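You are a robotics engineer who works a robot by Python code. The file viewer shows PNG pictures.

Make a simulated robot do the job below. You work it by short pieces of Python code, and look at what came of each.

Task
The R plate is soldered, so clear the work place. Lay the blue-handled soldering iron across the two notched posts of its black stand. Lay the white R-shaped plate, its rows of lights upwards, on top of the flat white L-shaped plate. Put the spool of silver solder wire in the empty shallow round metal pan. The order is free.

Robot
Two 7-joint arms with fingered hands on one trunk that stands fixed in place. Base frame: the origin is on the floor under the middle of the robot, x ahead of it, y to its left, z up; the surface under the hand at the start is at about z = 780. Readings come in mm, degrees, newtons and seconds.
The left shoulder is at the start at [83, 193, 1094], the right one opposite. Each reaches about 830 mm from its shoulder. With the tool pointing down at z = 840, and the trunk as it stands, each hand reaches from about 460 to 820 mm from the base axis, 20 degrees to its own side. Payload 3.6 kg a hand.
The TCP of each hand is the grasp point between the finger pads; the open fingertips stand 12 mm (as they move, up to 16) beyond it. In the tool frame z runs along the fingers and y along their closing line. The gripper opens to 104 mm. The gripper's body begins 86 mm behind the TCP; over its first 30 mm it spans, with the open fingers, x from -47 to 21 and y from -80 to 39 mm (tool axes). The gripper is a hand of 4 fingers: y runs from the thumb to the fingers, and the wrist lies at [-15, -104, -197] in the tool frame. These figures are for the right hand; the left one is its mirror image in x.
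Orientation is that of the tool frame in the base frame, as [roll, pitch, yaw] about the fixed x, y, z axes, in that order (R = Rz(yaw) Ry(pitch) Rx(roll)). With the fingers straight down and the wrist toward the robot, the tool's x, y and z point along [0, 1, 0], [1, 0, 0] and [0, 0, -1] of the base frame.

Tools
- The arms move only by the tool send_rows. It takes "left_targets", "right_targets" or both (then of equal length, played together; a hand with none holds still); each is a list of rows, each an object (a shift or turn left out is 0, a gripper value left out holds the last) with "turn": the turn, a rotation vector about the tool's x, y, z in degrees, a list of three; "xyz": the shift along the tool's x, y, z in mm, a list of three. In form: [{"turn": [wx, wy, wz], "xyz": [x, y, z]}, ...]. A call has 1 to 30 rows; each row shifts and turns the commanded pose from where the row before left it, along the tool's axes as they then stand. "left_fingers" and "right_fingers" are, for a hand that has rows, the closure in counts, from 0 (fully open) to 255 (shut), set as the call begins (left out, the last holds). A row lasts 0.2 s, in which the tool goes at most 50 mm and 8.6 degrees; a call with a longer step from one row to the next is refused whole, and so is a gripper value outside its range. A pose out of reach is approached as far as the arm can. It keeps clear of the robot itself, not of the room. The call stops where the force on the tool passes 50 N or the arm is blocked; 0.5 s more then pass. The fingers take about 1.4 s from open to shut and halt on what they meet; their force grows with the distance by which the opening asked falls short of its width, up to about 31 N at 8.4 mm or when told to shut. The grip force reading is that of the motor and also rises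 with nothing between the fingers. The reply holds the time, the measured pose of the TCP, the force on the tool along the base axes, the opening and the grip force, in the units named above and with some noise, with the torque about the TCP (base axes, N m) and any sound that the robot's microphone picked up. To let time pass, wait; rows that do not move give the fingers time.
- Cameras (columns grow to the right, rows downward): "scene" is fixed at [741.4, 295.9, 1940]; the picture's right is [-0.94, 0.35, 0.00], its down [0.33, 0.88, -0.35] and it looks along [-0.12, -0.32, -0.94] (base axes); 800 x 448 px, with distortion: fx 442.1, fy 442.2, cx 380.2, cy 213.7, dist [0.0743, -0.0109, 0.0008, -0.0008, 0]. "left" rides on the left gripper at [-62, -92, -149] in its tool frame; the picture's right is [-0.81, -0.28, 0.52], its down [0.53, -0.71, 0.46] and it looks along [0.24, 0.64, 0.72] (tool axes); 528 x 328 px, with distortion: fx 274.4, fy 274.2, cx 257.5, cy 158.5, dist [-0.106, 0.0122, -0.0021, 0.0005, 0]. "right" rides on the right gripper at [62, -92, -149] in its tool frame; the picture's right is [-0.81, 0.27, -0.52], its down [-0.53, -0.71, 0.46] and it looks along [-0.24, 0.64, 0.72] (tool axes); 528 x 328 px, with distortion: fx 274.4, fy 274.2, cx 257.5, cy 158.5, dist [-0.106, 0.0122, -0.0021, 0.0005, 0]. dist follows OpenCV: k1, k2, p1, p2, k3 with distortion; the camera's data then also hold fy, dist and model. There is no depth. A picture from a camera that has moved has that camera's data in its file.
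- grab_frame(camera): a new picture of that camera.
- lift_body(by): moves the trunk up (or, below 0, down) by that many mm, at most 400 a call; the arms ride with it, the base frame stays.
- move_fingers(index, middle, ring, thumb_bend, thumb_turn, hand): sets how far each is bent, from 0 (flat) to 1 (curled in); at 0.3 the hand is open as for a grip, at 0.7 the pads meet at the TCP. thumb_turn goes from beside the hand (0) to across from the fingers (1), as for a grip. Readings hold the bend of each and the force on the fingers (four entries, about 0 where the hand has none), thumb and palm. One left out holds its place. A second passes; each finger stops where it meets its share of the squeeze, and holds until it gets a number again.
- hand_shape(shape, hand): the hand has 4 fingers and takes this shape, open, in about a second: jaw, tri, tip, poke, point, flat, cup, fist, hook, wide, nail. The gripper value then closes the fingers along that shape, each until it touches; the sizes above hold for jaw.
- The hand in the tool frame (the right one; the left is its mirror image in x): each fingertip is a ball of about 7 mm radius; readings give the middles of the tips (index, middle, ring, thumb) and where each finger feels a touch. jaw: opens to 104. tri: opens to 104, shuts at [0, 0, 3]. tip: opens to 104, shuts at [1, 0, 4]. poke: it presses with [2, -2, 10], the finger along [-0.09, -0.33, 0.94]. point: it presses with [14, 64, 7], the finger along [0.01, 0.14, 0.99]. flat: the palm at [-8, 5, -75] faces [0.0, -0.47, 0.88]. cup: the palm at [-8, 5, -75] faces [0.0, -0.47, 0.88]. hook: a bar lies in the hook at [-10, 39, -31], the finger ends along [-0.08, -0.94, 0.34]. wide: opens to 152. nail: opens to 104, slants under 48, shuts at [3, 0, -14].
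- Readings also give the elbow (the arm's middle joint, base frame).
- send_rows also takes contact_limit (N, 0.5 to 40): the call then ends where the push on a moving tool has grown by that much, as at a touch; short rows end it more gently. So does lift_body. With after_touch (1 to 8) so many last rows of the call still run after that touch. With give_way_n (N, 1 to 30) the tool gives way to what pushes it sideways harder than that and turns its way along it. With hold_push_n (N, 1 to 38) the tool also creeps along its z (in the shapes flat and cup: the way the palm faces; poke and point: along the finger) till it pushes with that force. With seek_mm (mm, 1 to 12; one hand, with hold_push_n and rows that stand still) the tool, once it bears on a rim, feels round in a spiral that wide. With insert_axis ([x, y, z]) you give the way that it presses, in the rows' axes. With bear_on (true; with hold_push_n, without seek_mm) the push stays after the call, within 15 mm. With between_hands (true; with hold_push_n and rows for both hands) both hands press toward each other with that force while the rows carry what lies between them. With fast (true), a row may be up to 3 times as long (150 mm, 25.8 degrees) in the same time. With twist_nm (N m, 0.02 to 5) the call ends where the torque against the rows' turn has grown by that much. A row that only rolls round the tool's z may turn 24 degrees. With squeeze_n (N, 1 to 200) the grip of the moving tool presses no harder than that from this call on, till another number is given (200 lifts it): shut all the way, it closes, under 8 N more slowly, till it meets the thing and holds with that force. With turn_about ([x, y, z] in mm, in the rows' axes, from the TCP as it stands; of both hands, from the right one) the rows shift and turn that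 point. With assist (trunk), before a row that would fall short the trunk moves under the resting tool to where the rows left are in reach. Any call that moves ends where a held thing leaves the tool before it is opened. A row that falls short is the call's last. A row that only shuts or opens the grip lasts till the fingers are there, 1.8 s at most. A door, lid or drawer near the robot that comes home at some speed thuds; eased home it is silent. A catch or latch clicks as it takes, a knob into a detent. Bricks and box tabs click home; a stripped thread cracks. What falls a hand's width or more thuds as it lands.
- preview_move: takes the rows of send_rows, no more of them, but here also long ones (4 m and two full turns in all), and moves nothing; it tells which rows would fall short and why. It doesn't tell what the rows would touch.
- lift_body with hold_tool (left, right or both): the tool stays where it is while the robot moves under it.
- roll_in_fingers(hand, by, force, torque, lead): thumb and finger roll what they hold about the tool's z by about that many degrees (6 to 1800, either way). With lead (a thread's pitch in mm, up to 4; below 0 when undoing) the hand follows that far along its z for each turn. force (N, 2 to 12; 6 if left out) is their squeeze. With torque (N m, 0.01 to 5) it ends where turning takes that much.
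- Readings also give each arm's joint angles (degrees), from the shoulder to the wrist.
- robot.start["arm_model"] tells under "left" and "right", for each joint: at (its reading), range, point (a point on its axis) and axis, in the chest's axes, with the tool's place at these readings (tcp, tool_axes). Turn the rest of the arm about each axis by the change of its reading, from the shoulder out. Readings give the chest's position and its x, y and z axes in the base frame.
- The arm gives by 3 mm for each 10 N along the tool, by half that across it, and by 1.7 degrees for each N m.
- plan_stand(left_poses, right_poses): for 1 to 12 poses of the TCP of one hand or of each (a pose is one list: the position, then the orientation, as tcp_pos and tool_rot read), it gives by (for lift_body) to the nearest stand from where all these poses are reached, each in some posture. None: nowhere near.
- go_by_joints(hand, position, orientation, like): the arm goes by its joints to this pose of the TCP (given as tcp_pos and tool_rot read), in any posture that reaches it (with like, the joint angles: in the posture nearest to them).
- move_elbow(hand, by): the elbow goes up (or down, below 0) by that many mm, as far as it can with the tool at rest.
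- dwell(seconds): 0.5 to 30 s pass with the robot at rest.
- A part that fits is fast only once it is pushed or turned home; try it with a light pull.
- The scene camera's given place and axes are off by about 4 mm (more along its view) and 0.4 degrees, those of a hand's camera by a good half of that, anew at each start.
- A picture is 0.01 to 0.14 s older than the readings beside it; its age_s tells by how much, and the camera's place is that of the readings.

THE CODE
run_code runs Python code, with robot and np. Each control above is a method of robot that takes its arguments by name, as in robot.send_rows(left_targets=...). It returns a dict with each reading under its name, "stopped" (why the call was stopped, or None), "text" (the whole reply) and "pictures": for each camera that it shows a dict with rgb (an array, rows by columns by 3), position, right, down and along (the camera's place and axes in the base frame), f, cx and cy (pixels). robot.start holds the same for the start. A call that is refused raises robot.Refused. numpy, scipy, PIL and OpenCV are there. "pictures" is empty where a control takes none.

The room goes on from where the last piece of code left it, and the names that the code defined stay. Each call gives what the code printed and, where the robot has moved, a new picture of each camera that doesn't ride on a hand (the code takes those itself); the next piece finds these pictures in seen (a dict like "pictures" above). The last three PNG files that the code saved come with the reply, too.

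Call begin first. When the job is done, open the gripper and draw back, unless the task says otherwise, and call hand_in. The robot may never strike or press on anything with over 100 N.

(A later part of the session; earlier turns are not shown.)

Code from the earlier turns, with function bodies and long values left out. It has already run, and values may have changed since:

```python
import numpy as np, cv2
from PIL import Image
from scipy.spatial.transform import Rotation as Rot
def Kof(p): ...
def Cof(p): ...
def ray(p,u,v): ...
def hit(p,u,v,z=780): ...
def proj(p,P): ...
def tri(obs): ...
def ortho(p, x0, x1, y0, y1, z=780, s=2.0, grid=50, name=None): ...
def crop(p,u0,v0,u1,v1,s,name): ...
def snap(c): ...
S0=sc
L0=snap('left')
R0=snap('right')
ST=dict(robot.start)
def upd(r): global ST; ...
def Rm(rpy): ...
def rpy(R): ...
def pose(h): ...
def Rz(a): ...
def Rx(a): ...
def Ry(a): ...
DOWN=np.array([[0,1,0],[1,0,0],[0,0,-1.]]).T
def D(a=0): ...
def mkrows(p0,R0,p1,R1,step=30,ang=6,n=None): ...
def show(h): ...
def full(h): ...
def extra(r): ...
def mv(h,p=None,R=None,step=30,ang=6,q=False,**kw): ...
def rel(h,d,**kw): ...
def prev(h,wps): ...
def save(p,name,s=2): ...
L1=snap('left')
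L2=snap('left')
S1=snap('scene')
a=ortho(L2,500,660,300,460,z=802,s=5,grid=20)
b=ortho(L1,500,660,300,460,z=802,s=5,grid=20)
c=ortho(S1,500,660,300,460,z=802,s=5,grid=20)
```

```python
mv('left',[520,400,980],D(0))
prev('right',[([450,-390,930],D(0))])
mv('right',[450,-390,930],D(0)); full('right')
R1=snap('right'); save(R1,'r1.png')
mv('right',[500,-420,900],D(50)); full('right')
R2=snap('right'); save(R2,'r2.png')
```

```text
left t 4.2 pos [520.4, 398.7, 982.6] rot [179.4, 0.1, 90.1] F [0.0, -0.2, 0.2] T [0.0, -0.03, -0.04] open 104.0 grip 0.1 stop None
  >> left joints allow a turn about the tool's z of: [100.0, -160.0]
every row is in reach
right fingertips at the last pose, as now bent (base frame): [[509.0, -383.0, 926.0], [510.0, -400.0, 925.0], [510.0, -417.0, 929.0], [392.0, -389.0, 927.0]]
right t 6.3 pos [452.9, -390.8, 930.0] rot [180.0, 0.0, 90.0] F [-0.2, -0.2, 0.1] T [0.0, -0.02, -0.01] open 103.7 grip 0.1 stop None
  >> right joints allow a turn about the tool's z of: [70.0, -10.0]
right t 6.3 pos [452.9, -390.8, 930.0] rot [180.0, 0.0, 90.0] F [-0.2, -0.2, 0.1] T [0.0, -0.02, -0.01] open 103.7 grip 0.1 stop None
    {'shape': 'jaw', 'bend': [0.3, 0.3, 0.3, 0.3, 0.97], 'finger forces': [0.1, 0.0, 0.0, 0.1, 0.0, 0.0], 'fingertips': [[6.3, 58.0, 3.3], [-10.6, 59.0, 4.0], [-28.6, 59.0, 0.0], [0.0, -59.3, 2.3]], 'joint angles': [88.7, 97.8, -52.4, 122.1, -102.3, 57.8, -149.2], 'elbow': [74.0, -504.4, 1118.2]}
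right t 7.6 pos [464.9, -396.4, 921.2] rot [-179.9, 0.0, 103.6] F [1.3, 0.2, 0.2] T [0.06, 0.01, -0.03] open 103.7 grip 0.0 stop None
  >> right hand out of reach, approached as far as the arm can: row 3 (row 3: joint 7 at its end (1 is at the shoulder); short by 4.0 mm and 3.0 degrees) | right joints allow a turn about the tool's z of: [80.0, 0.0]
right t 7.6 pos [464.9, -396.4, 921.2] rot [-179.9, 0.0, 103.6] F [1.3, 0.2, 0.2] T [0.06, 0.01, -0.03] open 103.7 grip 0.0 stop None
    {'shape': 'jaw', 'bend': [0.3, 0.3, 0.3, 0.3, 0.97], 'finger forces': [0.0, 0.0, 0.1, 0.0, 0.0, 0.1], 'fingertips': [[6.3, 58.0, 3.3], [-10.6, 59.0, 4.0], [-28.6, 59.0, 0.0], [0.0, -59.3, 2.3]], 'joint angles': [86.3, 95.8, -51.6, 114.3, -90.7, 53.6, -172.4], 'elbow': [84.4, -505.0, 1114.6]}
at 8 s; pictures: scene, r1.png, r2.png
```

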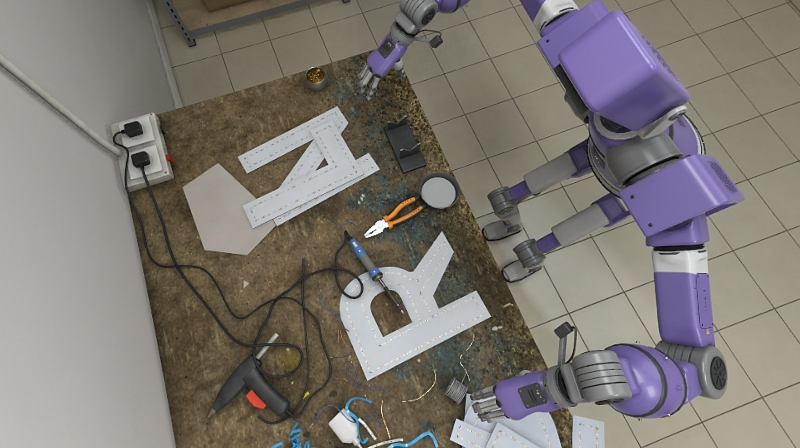

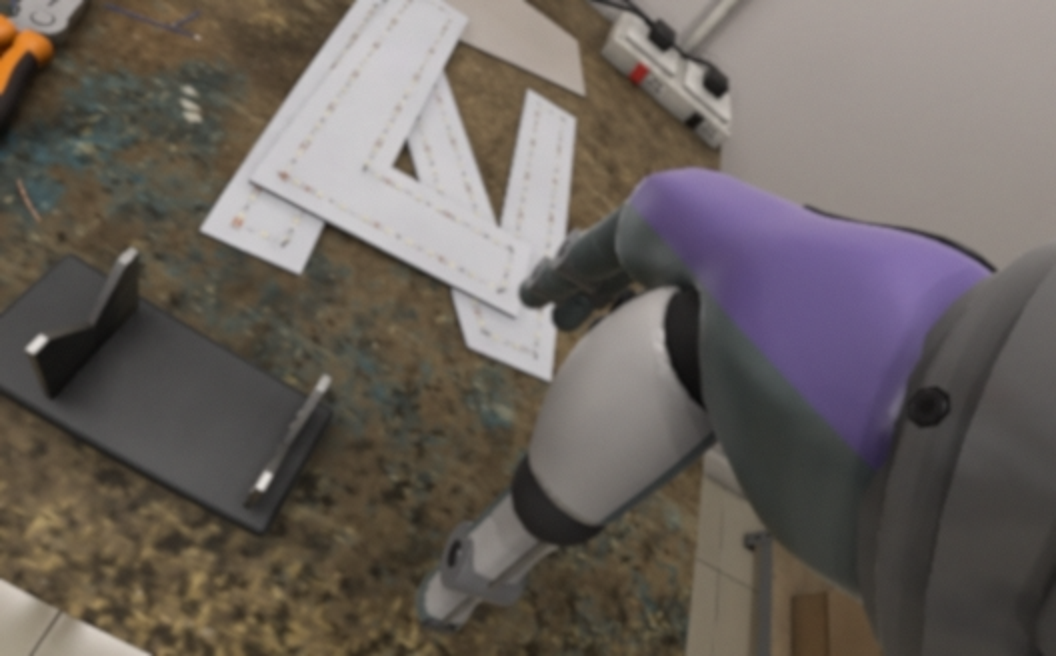

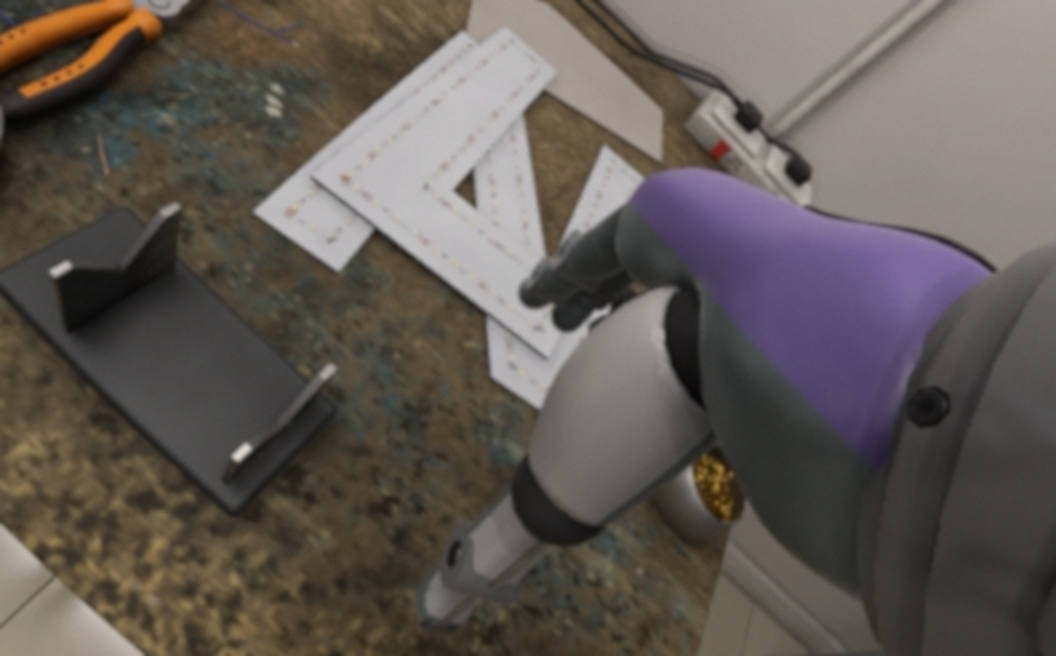

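```python
def h2(u,v): return (u/2-.25,v/2-.25)
def sa(u,v): return (360+u/8-.44,100+v/8-.44)
def sb(u,v): return (330+u/5-.4,220+v/5-.4)
for n,a,b,c in [('A far',(127,256),(170,210),(333,400)),('A near',(37,344),(62,270),(470,350)),('A notch',(92,322),(122,268),(397,405)),
  ('B far',(324,384),(328,371),(232,177)),('B near',(263,484),(240,453),(365,130)),('B notch',(290,445),(280,425),(293,190)),
  ('base c1',(70,256),(124,208),(348,578)),('base c2',(263,528),(232,508),(375,168)),('A foot near',(52,396),(70,330),(478,420))]:
    print(n,tri([(R1,*h2(*a)),(R2,*h2(*b)),(S0,*sa(*c))]))
print('tip',tri([(L0,*h2(702,337)),(L1,*h2(964,111)),(L2,*h2(985,29)),(S0,*sb(368,470))]))
print('led',tri([(L0,*h2(904,146)),(S0,*sb(149,154)),(R0,*h2(229,234))]))
print('label',tri([(L0,*h2(924,128)),(S0,*sb(124,122)),(R0,*h2(253,245))]))
print('collar',tri([(L0,*h2(822,231)),(S0,*sb(238,284)),(R0,*h2(135,201))]))
print('end',tri([(L0,*h2(940,121)),(S0,*sb(108,100)),(R0,*h2(270,258))]))
print('kink',tri([(L0,*h2(963,86)),(S0,*sb(78,55)),(R0,*h2(298,264))]))
print('L corner',tri([(R1,*h2(250,182)),(R2,*h2(313,177)),(R0,*h2(383,440)),(S0,*h2(718,357))]))
print('N corner',tri([(R1,*h2(201,230)),(R2,*h2(253,212)),(R0,*h2(357,488)),(S0,*sa(160,555))]))
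crop(R1,0,100,190,290,5,'a.png')
ortho(S1,500,980,-500,-100,z=785,s=2.2,grid=50,name='b.png')
```

```text
A far (array([ 476.1, -236.2,  847.6]), [1.0, 0.5, 1.2])
A near (array([ 425. , -237. ,  849.2]), [0.9, 0.6, 0.7])
A notch (array([ 450.9, -237.3,  825.9]), [0.8, 0.8, 0.6])
B far (array([ 475.5, -334.9,  841.2]), [0.9, 0.4, 1.3])
B near (array([ 423.8, -335. ,  842.6]), [1.2, 0.5, 1.8])
B notch (array([ 451.1, -335.9,  817.8]), [0.4, 0.7, 0.9])
base c1 (array([ 485.1, -194.2,  794.7]), [0.2, 0.5, 0.6])
base c2 (array([ 415.5, -345.1,  799.5]), [1.0, 0.6, 0.5])
A foot near (array([ 421.5, -236. ,  798.7]), [1.2, 1.6, 2.7])
tip (array([634.4, 178.2, 806.6]), [2.1, 0.7, 1.4, 2.0])
led (array([682. , -16.4, 804.8]), [1.2, 1.2, 0.1])
label (array([688.1, -38.3, 801.6]), [1.2, 1.5, 0.5])
collar (array([662.4,  65. , 798.3]), [2.4, 2.0, 0.5])
end (array([691.7, -55.6, 792.7]), [1.3, 1.5, 0.4])
kink (array([698.2, -81.4, 802.8]), [1.7, 2.2, 2.3])
L corner (array([ 602.8, -227.5,  776.5]), [2.8, 3.4, 6.7, 6.1])
N corner (array([ 543.5, -229. ,  787.5]), [0.3, 0.5, 1.0, 1.1])
at 8 s; pictures: a.png, b.png
```

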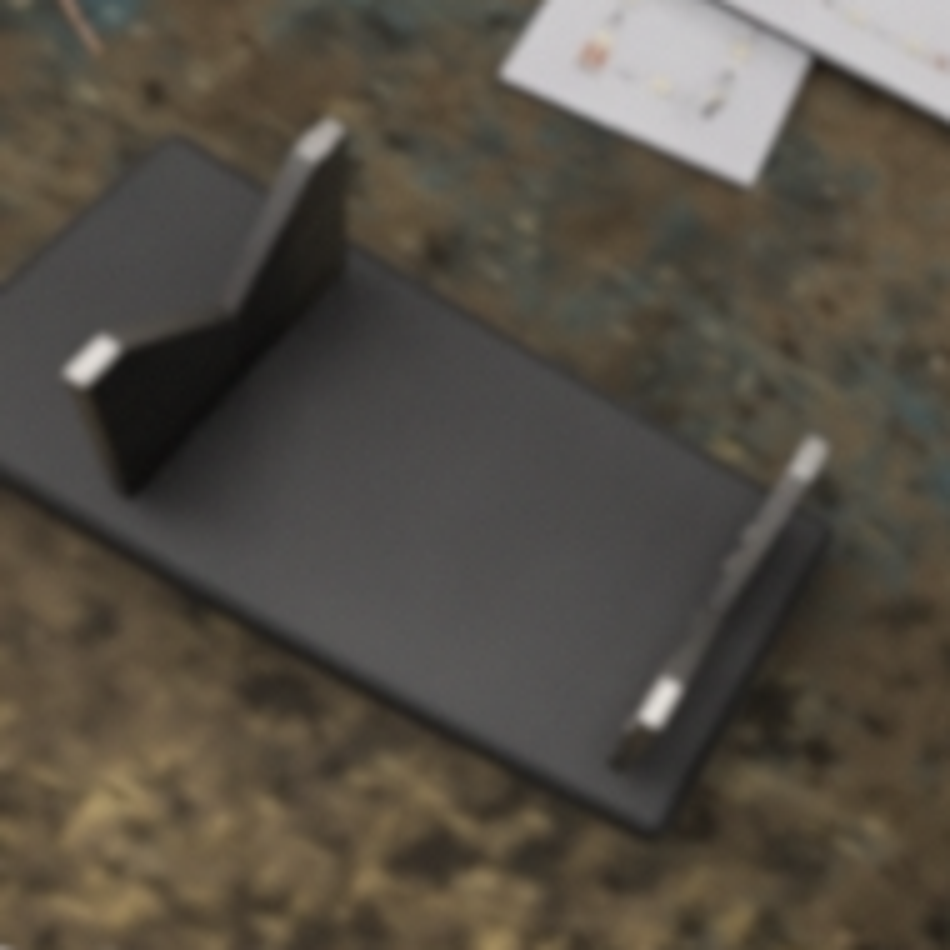

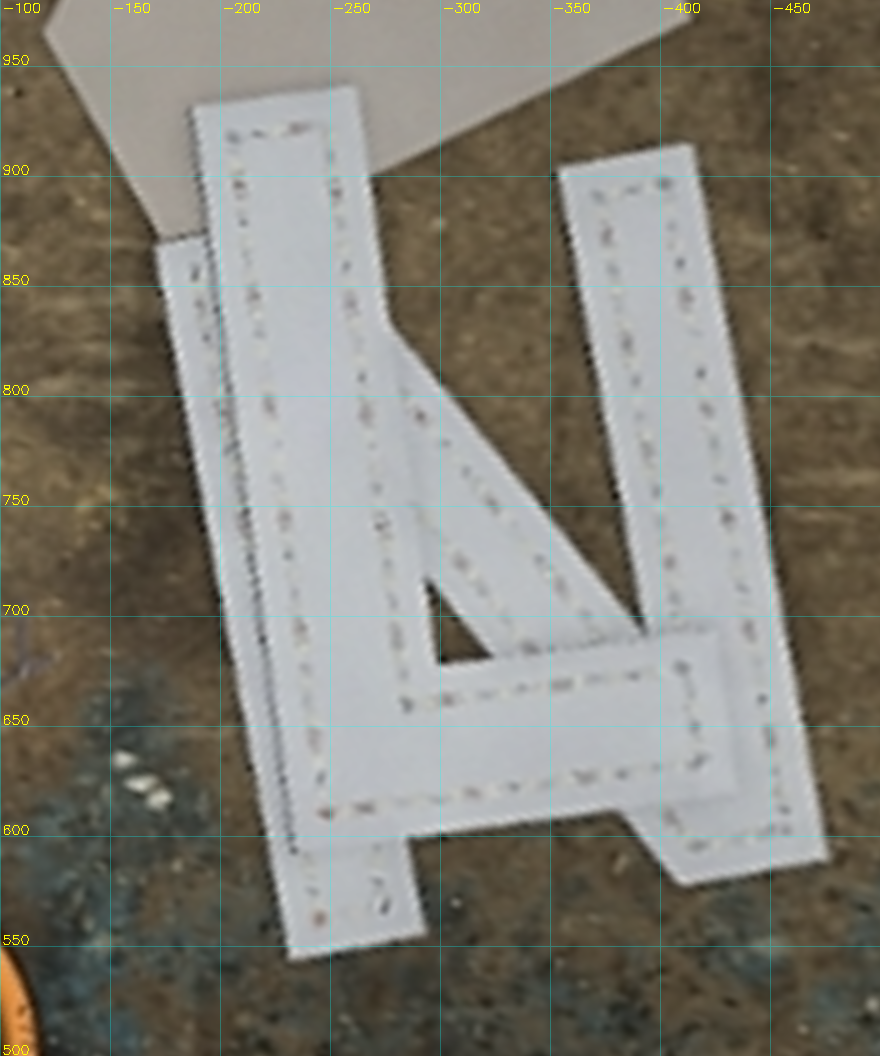

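```python
mv('right',[470,-390,1040],D(0)); full('right')
try:
    r=upd(robot.go_by_joints(hand='right',position=[520,-400,1020],orientation=list(rpy(D(0))),like=[65,70,-5,100,70,-85,10])); extra(r); full('right')
except robot.Refused as e: print(e)
```

```text
right t 9.0 pos [471.5, -391.5, 1041.4] rot [179.5, -0.2, 90.1] F [0.1, 0.7, 0.6] T [0.02, -0.01, 0.0] open 103.7 grip 0.1 stop None
  >> right joints allow a turn about the tool's z of: [50.0, -10.0]
right t 9.0 pos [471.5, -391.5, 1041.4] rot [179.5, -0.2, 90.1] F [0.1, 0.7, 0.6] T [0.02, -0.01, 0.0] open 103.7 grip 0.1 stop None
    {'shape': 'jaw', 'bend': [0.3, 0.3, 0.3, 0.3, 0.97], 'finger forces': [0.1, 0.0, 0.0, 0.0, 0.0, 0.0], 'fingertips': [[6.3, 58.0, 3.3], [-10.6, 59.0, 4.0], [-28.6, 59.0, 0.0], [0.0, -59.3, 2.3]], 'joint angles': [97.2, 85.5, -34.2, 112.4, -96.3, 84.6, -155.1], 'elbow': [130.3, -501.4, 1093.1]}
right t 13.8 pos [519.4, -400.3, 1019.7] rot [-179.9, -0.1, 90.1] F [-0.9, -0.4, 1.5] T [-0.03, 0.04, 0.01] open 103.8 grip 0.2 stop None
    {'shape': 'jaw', 'bend': [0.3, 0.3, 0.3, 0.3, 0.97], 'finger forces': [0.1, 0.1, 0.1, 0.1, 0.1, 0.0], 'fingertips': [[6.3, 58.0, 3.3], [-10.6, 59.0, 4.0], [-28.7, 60.0, -0.2], [0.0, -59.3, 2.3]], 'joint angles': [89.1, 72.0, -23.7, 103.1, 72.8, -90.4, 19.7], 'elbow': [187.0, -488.0, 1054.2]}
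at 14 s; pictures: scene
```

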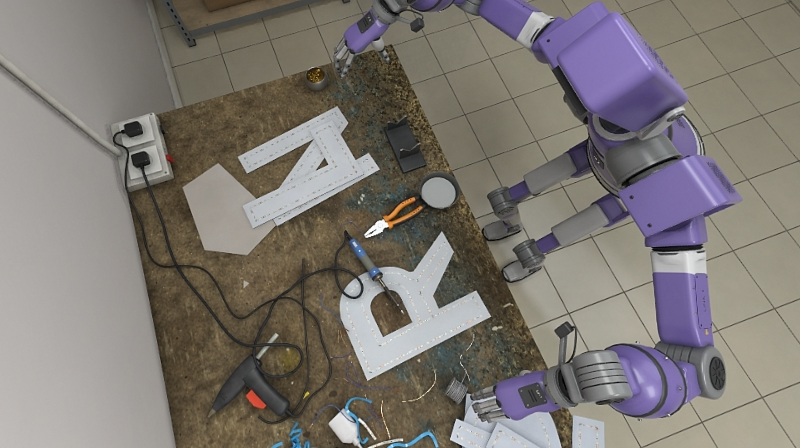

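```python
prev('left',[([582,384,900],D(-60)),([582,384,802],D(-60)),([582,384,920],D(-60)),([500,100,920],D(-60)),([410,-105,900],D(-60)),([410,-105,805],D(-60))])
prev('left',[([582,384,900],D(-60)),([582,384,802],D(-60)),([582,384,920],D(-60)),([500,100,920],D(-80)),([410,-105,900],D(-90)),([410,-105,805],D(-90))])
a=ortho(S1,330,490,-190,-30,z=782,s=4,grid=20); b=ortho(R0,330,490,-190,-30,z=782,s=4,grid=20)
c=ortho(S1,330,490,-190,-30,z=805,s=4,grid=20); d=ortho(R0,330,490,-190,-30,z=805,s=4,grid=20)
Image.fromarray(np.vstack([np.hstack([a,b]),np.hstack([c,d])])).save('a.png')
```

```text
every row is in reach
left fingertips at the last pose, as now bent (base frame): [[433.0, -158.0, 802.0], [448.0, -150.0, 801.0], [464.0, -142.0, 805.0], [380.0, -53.0, 803.0]]
every row is in reach
left fingertips at the last pose, as now bent (base frame): [[403.0, -162.0, 802.0], [420.0, -163.0, 801.0], [437.0, -164.0, 805.0], [410.0, -45.0, 803.0]]
at 14 s; pictures: scene, a.png
```

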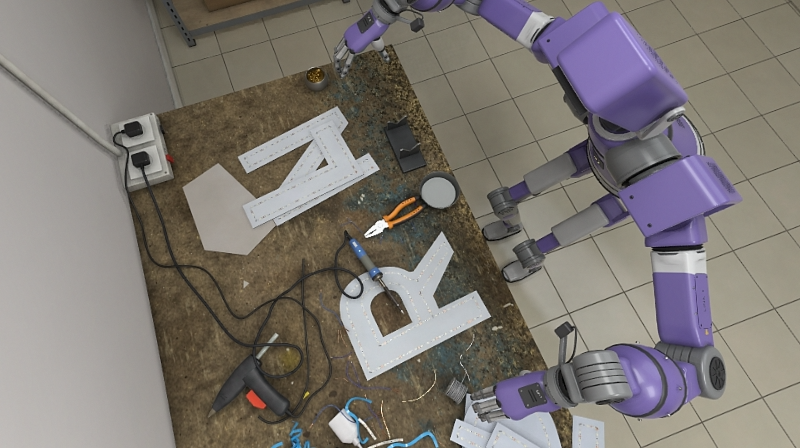

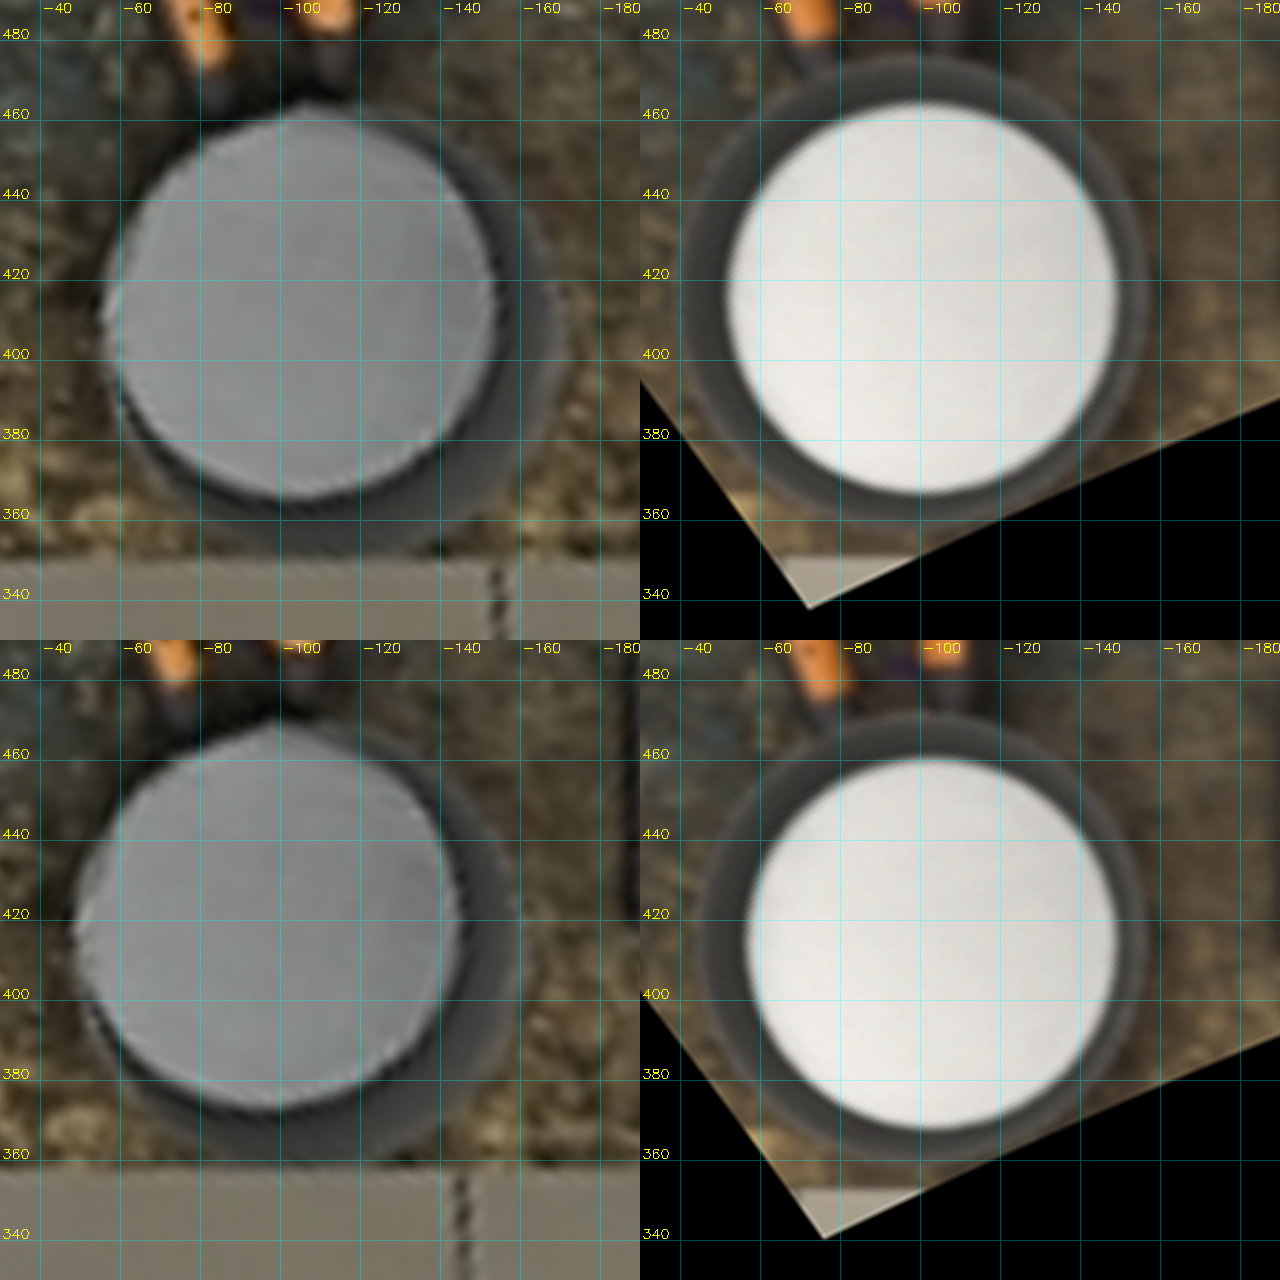

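```python
def fing(h,c,n=1,q=False,**kw):
    r=upd(robot.send_rows(**{h+'_targets':[{'xyz':[0,0,0]}]*n,h+'_fingers':int(c)},**kw))
    if not q: full(h); extra(r)
    return r
def shape(h,s):
    r=upd(robot.hand_shape(shape=s,hand=h)); full(h); extra(r)
def tips(h):
    p,R=pose(h); return np.array(ST[h+'_fingertips'])@R.T+p
shape('left','tri')
fing('left',95)
mv('left',[582,384,880],D(-60)); print(tips('left'))
L3=snap('left'); save(L3,'l1.png')
ortho(L3,500,660,300,460,z=802,s=5,grid=20,name='a.png')
```

```text
left t 14.7 pos [520.5, 398.9, 982.1] rot [179.5, 0.1, 90.1] F [-0.2, 0.2, -0.7] T [0.01, -0.01, 0.01] open 102.3 grip 0.0 stop None
    {'shape': 'tri', 'bend': [0.31, 0.3, 0.92, 0.3, 0.97], 'finger forces': [0.0, 0.1, 0.0, 0.1, 0.1, 0.0], 'fingertips': [[-8.0, 57.5, 2.7], [9.5, 58.5, 4.1], [24.9, -7.8, -50.5], [0.2, -59.1, 2.2]], 'joint angles': [72.7, 67.6, -9.1, 106.1, 66.7, -90.0, 18.5], 'elbow': [184.6, 478.3, 1014.4]}
left t 16.1 pos [520.5, 398.9, 982.1] rot [179.5, 0.1, 90.1] F [0.4, 0.5, 0.0] T [-0.04, -0.01, 0.0] open 64.1 grip 0.0 stop None
    {'shape': 'tri', 'bend': [0.45, 0.45, 0.95, 0.45, 0.99], 'finger forces': [0.0, 0.0, 0.1, 0.0, 0.1, 0.0], 'fingertips': [[-8.3, 39.0, 3.3], [9.1, 39.2, 3.4], [25.5, -7.1, -55.2], [-0.5, -39.8, 3.1]], 'joint angles': [72.8, 67.6, -9.2, 106.1, 66.7, -90.0, 18.5], 'elbow': [184.6, 478.3, 1014.4]}
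  >> left joints allow a turn about the tool's z of: [100.0, -160.0]
left t 18.8 pos [582.3, 384.8, 880.1] rot [180.0, 0.4, 29.8] F [0.3, -0.6, 0.0] T [0.0, -0.03, 0.01] open 64.2 grip 0.0 stop None
  >> left joints allow a turn about the tool's z of: [30.0, -210.0]
[[594.5 346.8 876.9]
 [609.7 355.3 876.6]
 [601.2 403.8 935.1]
 [562.1 419.1 877. ]]
at 19 s; pictures: scene, l1.png, a.png
```

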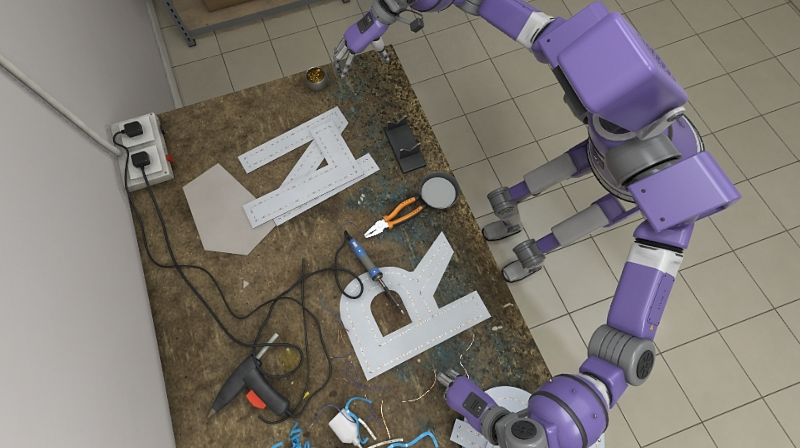

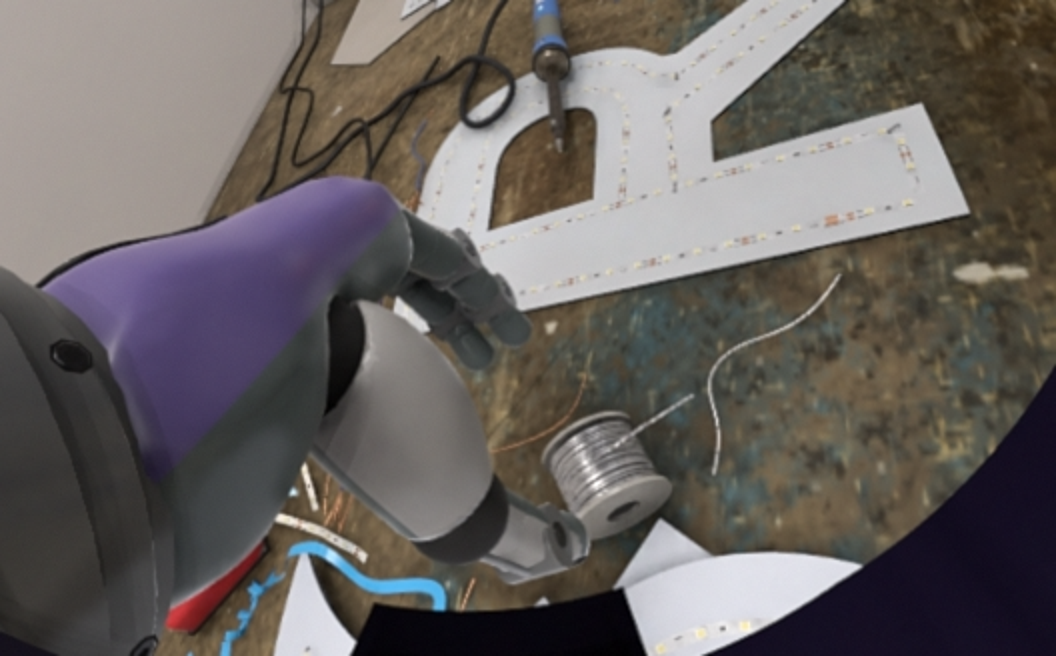

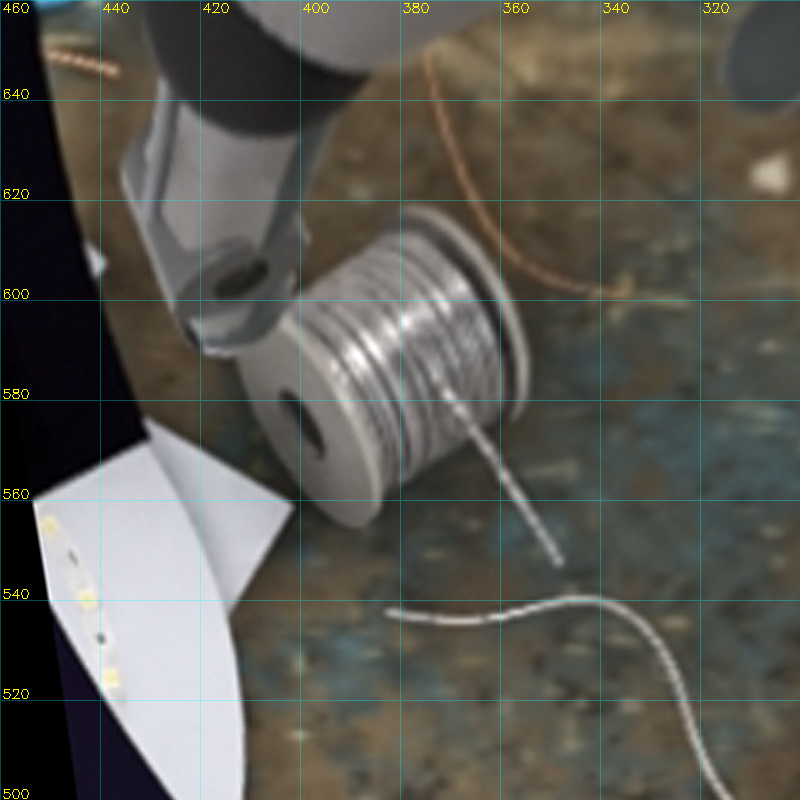

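```python
mv('left',[585,384,845],D(-58))
mv('left',[585,384,808],D(-58),step=10,contact_limit=4); print(tips('left'))
L4=snap('left'); save(L4,'l1.png')
```

```text
left t 19.7 pos [586.1, 384.8, 845.5] rot [179.9, -0.1, 32.1] F [0.2, -0.6, -0.6] T [-0.02, -0.01, -0.01] open 64.2 grip 0.1 stop None
  >> left joints allow a turn about the tool's z of: [30.0, -200.0]
left t 21.6 pos [583.4, 383.0, 806.0] rot [-179.7, 0.2, 32.1] F [0.0, -0.4, -0.4] T [-0.01, 0.0, 0.02] open 64.2 grip 0.0 stop None
  >> left joints allow a turn about the tool's z of: [30.0, -200.0]
[[597.1 345.6 802.5]
 [611.9 354.6 802.4]
 [601.5 402.4 861.1]
 [561.8 416.5 803.1]]
at 22 s; pictures: scene, l1.png
```

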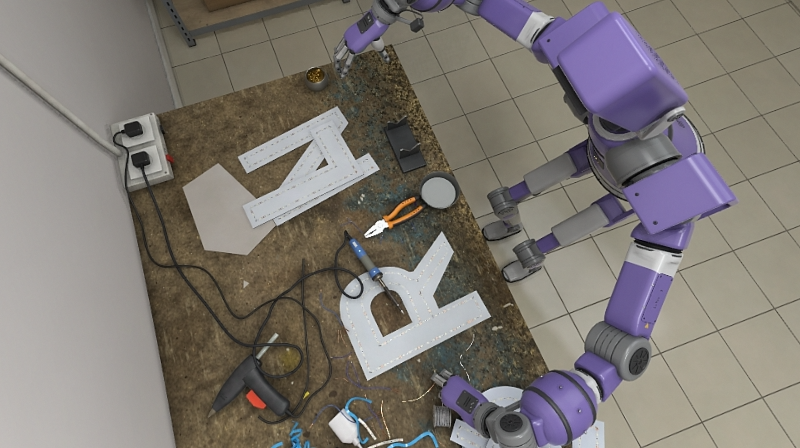

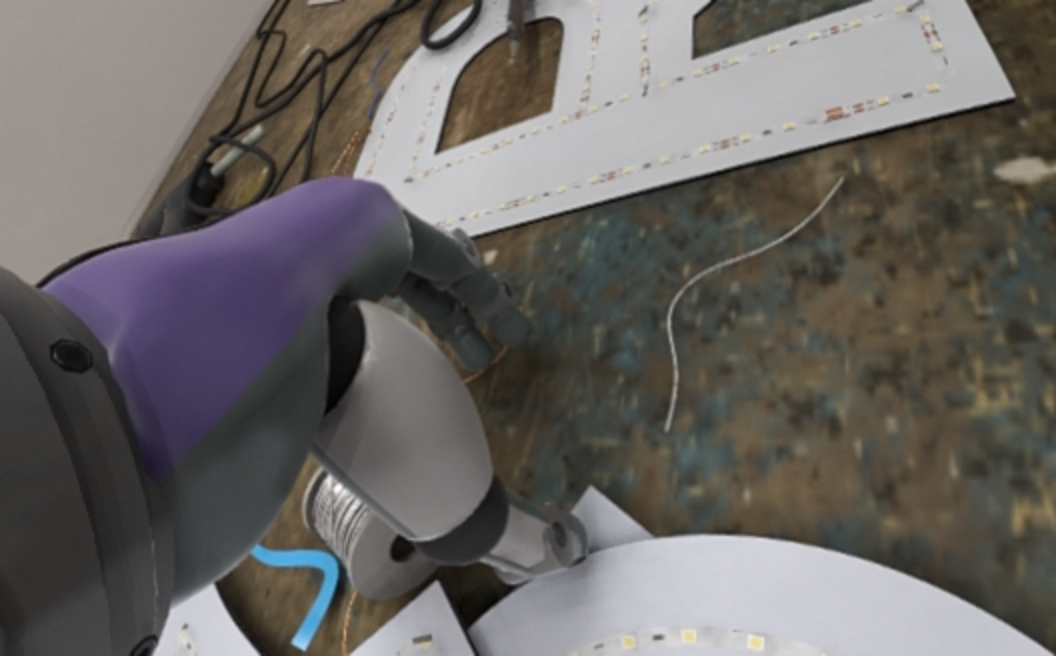

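```python
S2=snap('scene')
mv('left',[583,383,890],D(-58),step=12)
L5=snap('left'); save(L5,'l1.png'); S3=snap('scene')
a=ortho(S2,540,720,320,500,z=802,s=4,grid=20); b=ortho(S3,540,720,320,500,z=802,s=4,grid=20)
Image.fromarray(np.hstack([a,b])).save('a.png')
```

```text
left t 23.6 pos [580.9, 383.8, 891.2] rot [179.8, -0.2, 32.1] F [0.1, 0.7, 0.0] T [0.01, -0.01, -0.02] open 64.2 grip 0.2 stop None
  >> left joints allow a turn about the tool's z of: [40.0, -210.0]
at 24 s; pictures: scene, l1.png, a.png
```

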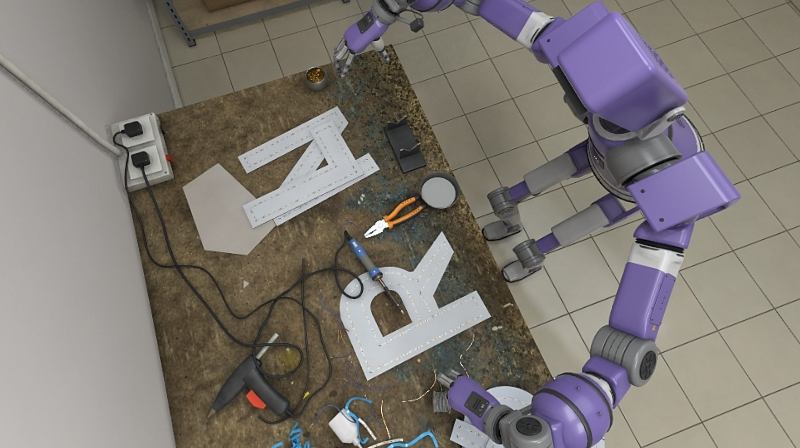

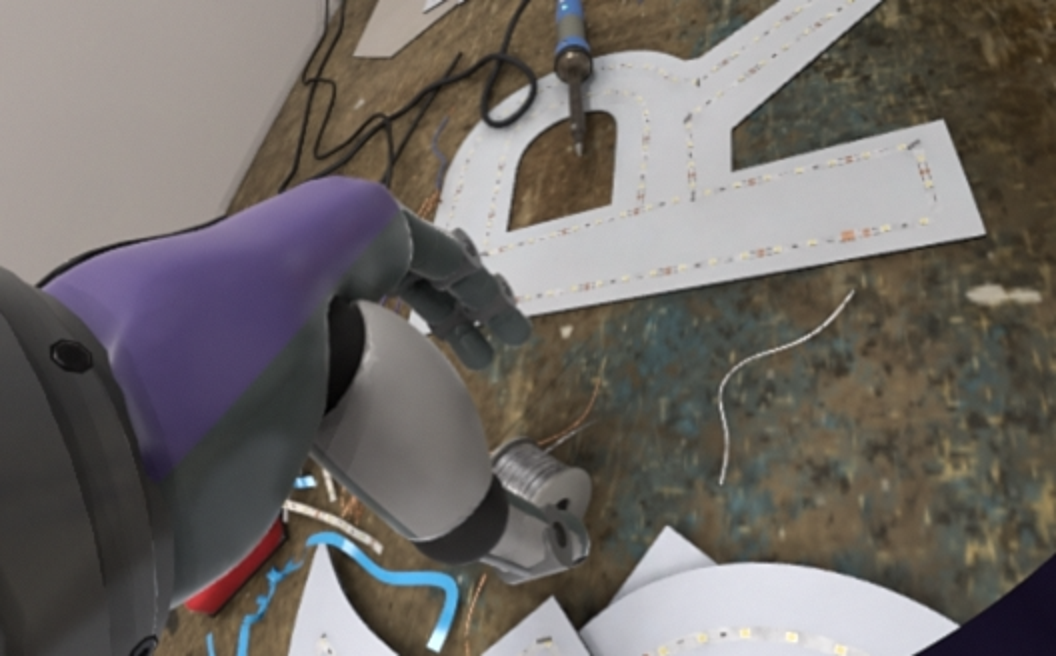

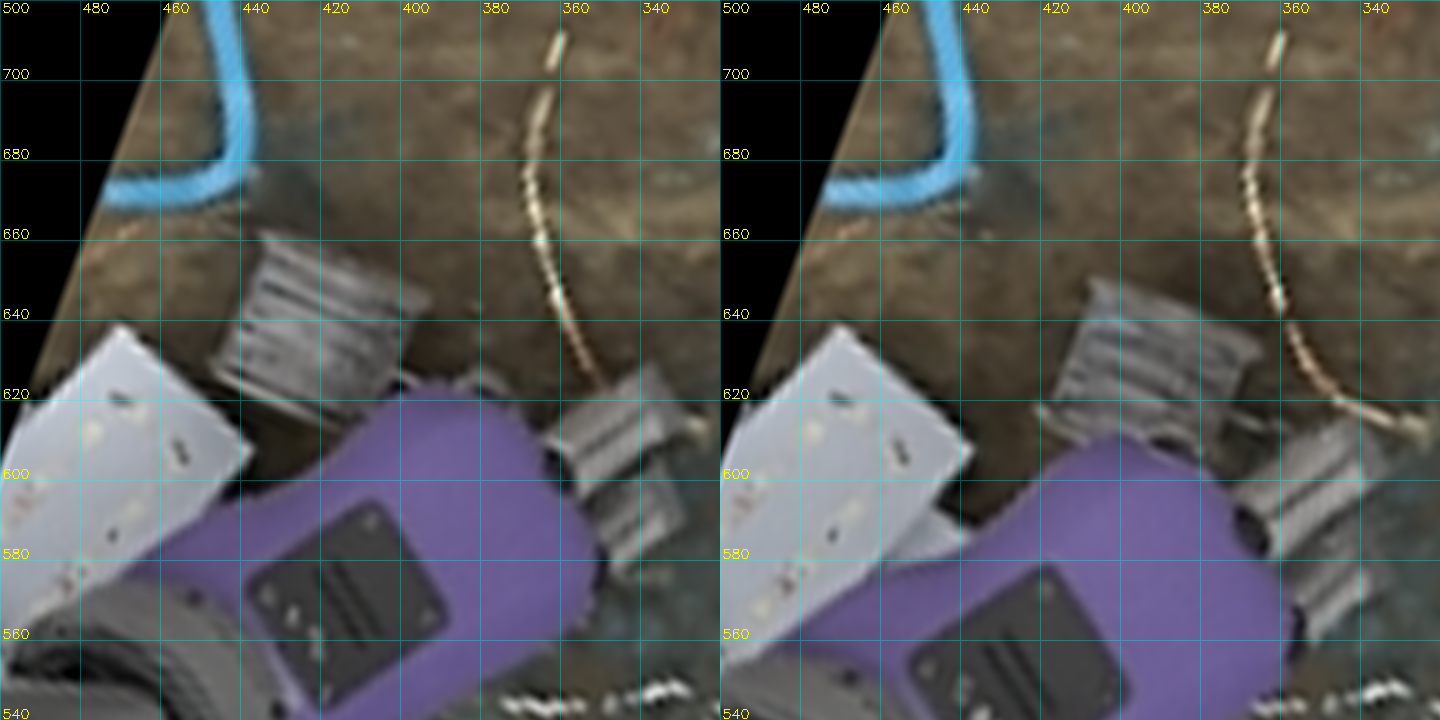

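```python
mv('left',[570,440,930],D(-20))
ims=[]
for i in range(4):
    p=snap('left'); ims.append(ortho(p,520,720,260,460,z=802,s=2.5,grid=20)); upd(robot.dwell(seconds=1.5))
Image.fromarray(np.vstack([np.hstack(ims[:2]),np.hstack(ims[2:])])).save('a.png'); save(p,'l1.png')
```

```text
left t 25.4 pos [572.6, 438.9, 929.7] rot [179.8, 0.1, 70.0] F [-0.2, -0.4, 0.2] T [0.02, 0.02, 0.0] open 64.2 grip 0.0 stop None
  >> left joints allow a turn about the tool's z of: [60.0, -170.0]
at 31 s; pictures: scene, a.png, l1.png
```

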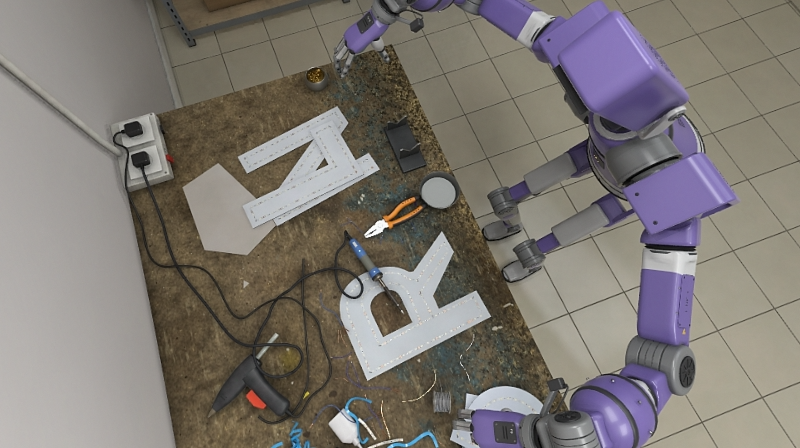

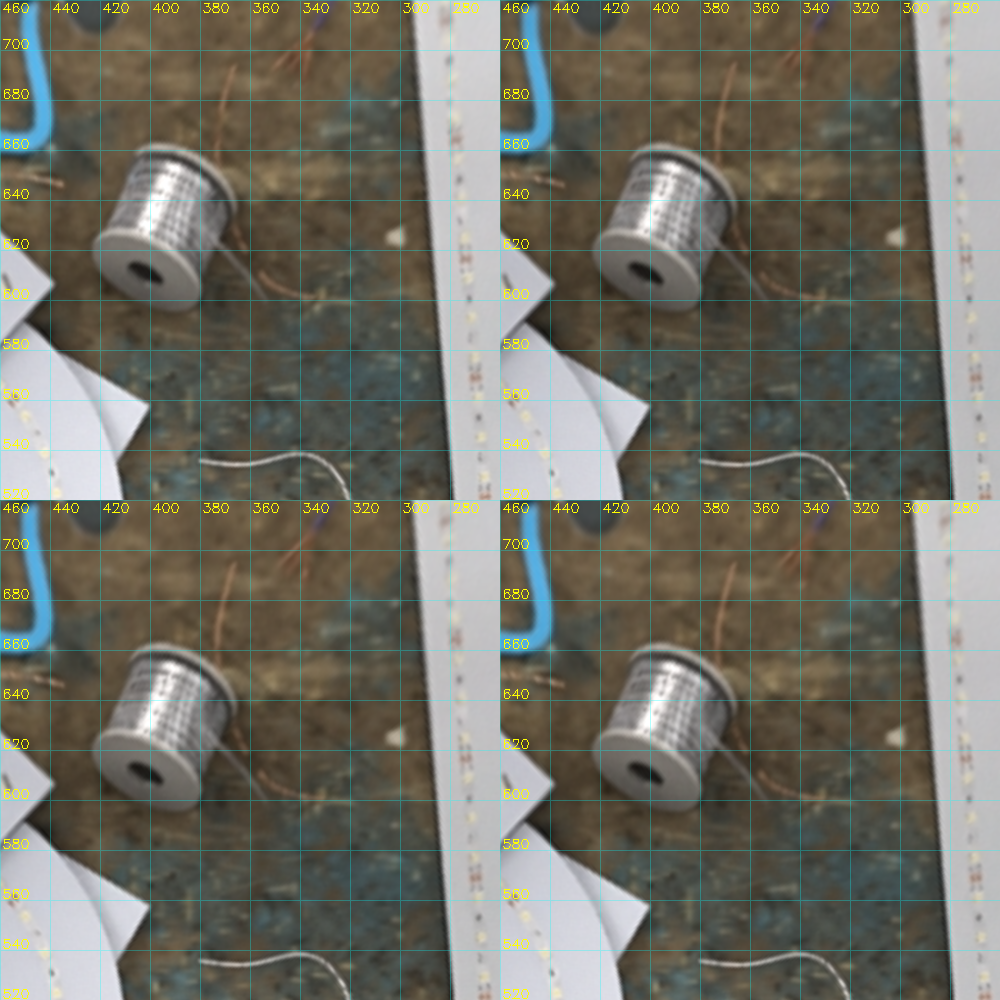

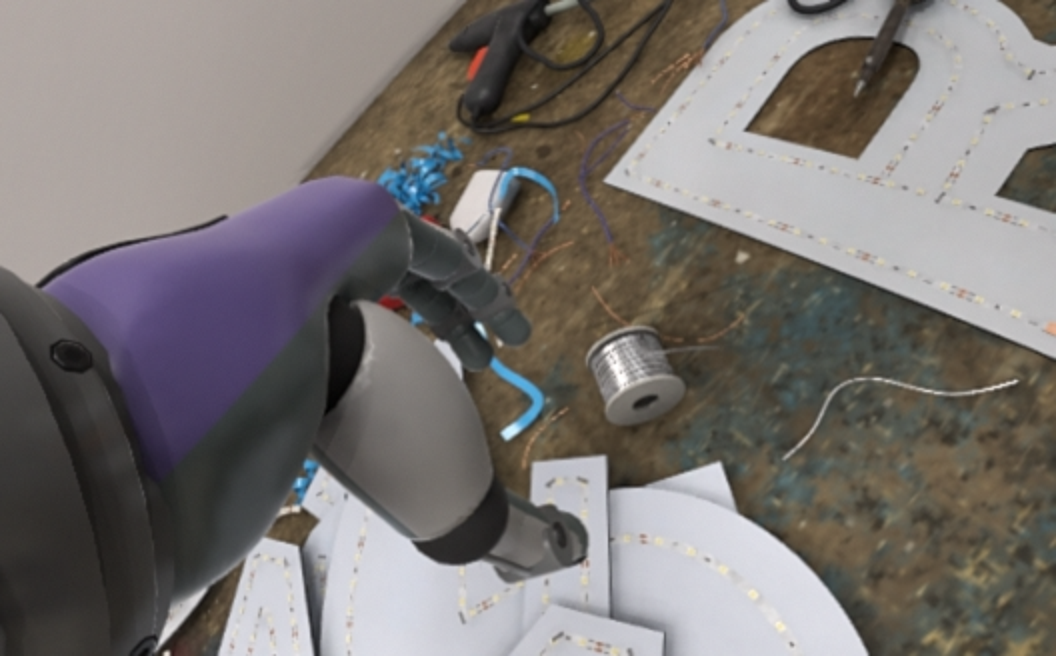

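```python
CAM={'left':(np.array([-62,-92,-149.]),np.array([[-0.81,-0.28,0.52],[0.53,-0.71,0.46],[0.24,0.64,0.72]])),
     'right':(np.array([62,-92,-149.]),np.array([[-0.81,0.27,-0.52],[-0.53,-0.71,0.46],[-0.24,0.64,0.72]]))}
def camray(h,p,R,u,v):
    c,A=CAM[h]; d=R@A.T@np.array([(u-257.5)/274,(v-158.5)/274,1]); return p+R@c,d/np.linalg.norm(d)
Rl=Rz(-65)@Ry(-35)@DOWN; pl=np.array([620,130,960.])
o,d=camray('left',pl,Rl,380,110); print(o,d*100,o+d*300)
prev('left',[(pl,Rl)])
prev('right',[([560,-60,960],D(0))])
```

```text
[ 495.8  249.6 1029.3] [ 21.5 -92.5 -31.4] [560.4 -27.9 935.1]
every row is in reach
left fingertips at the last pose, as now bent (base frame): [[626.0, 96.0, 979.0], [642.0, 104.0, 979.0], [626.0, 175.0, 1001.0], [606.0, 159.0, 935.0]]
every row is in reach
right fingertips at the last pose, as now bent (base frame): [[618.0, -53.0, 957.0], [619.0, -70.0, 956.0], [620.0, -87.0, 960.0], [501.0, -59.0, 958.0]]
at 31 s; pictures: scene
```

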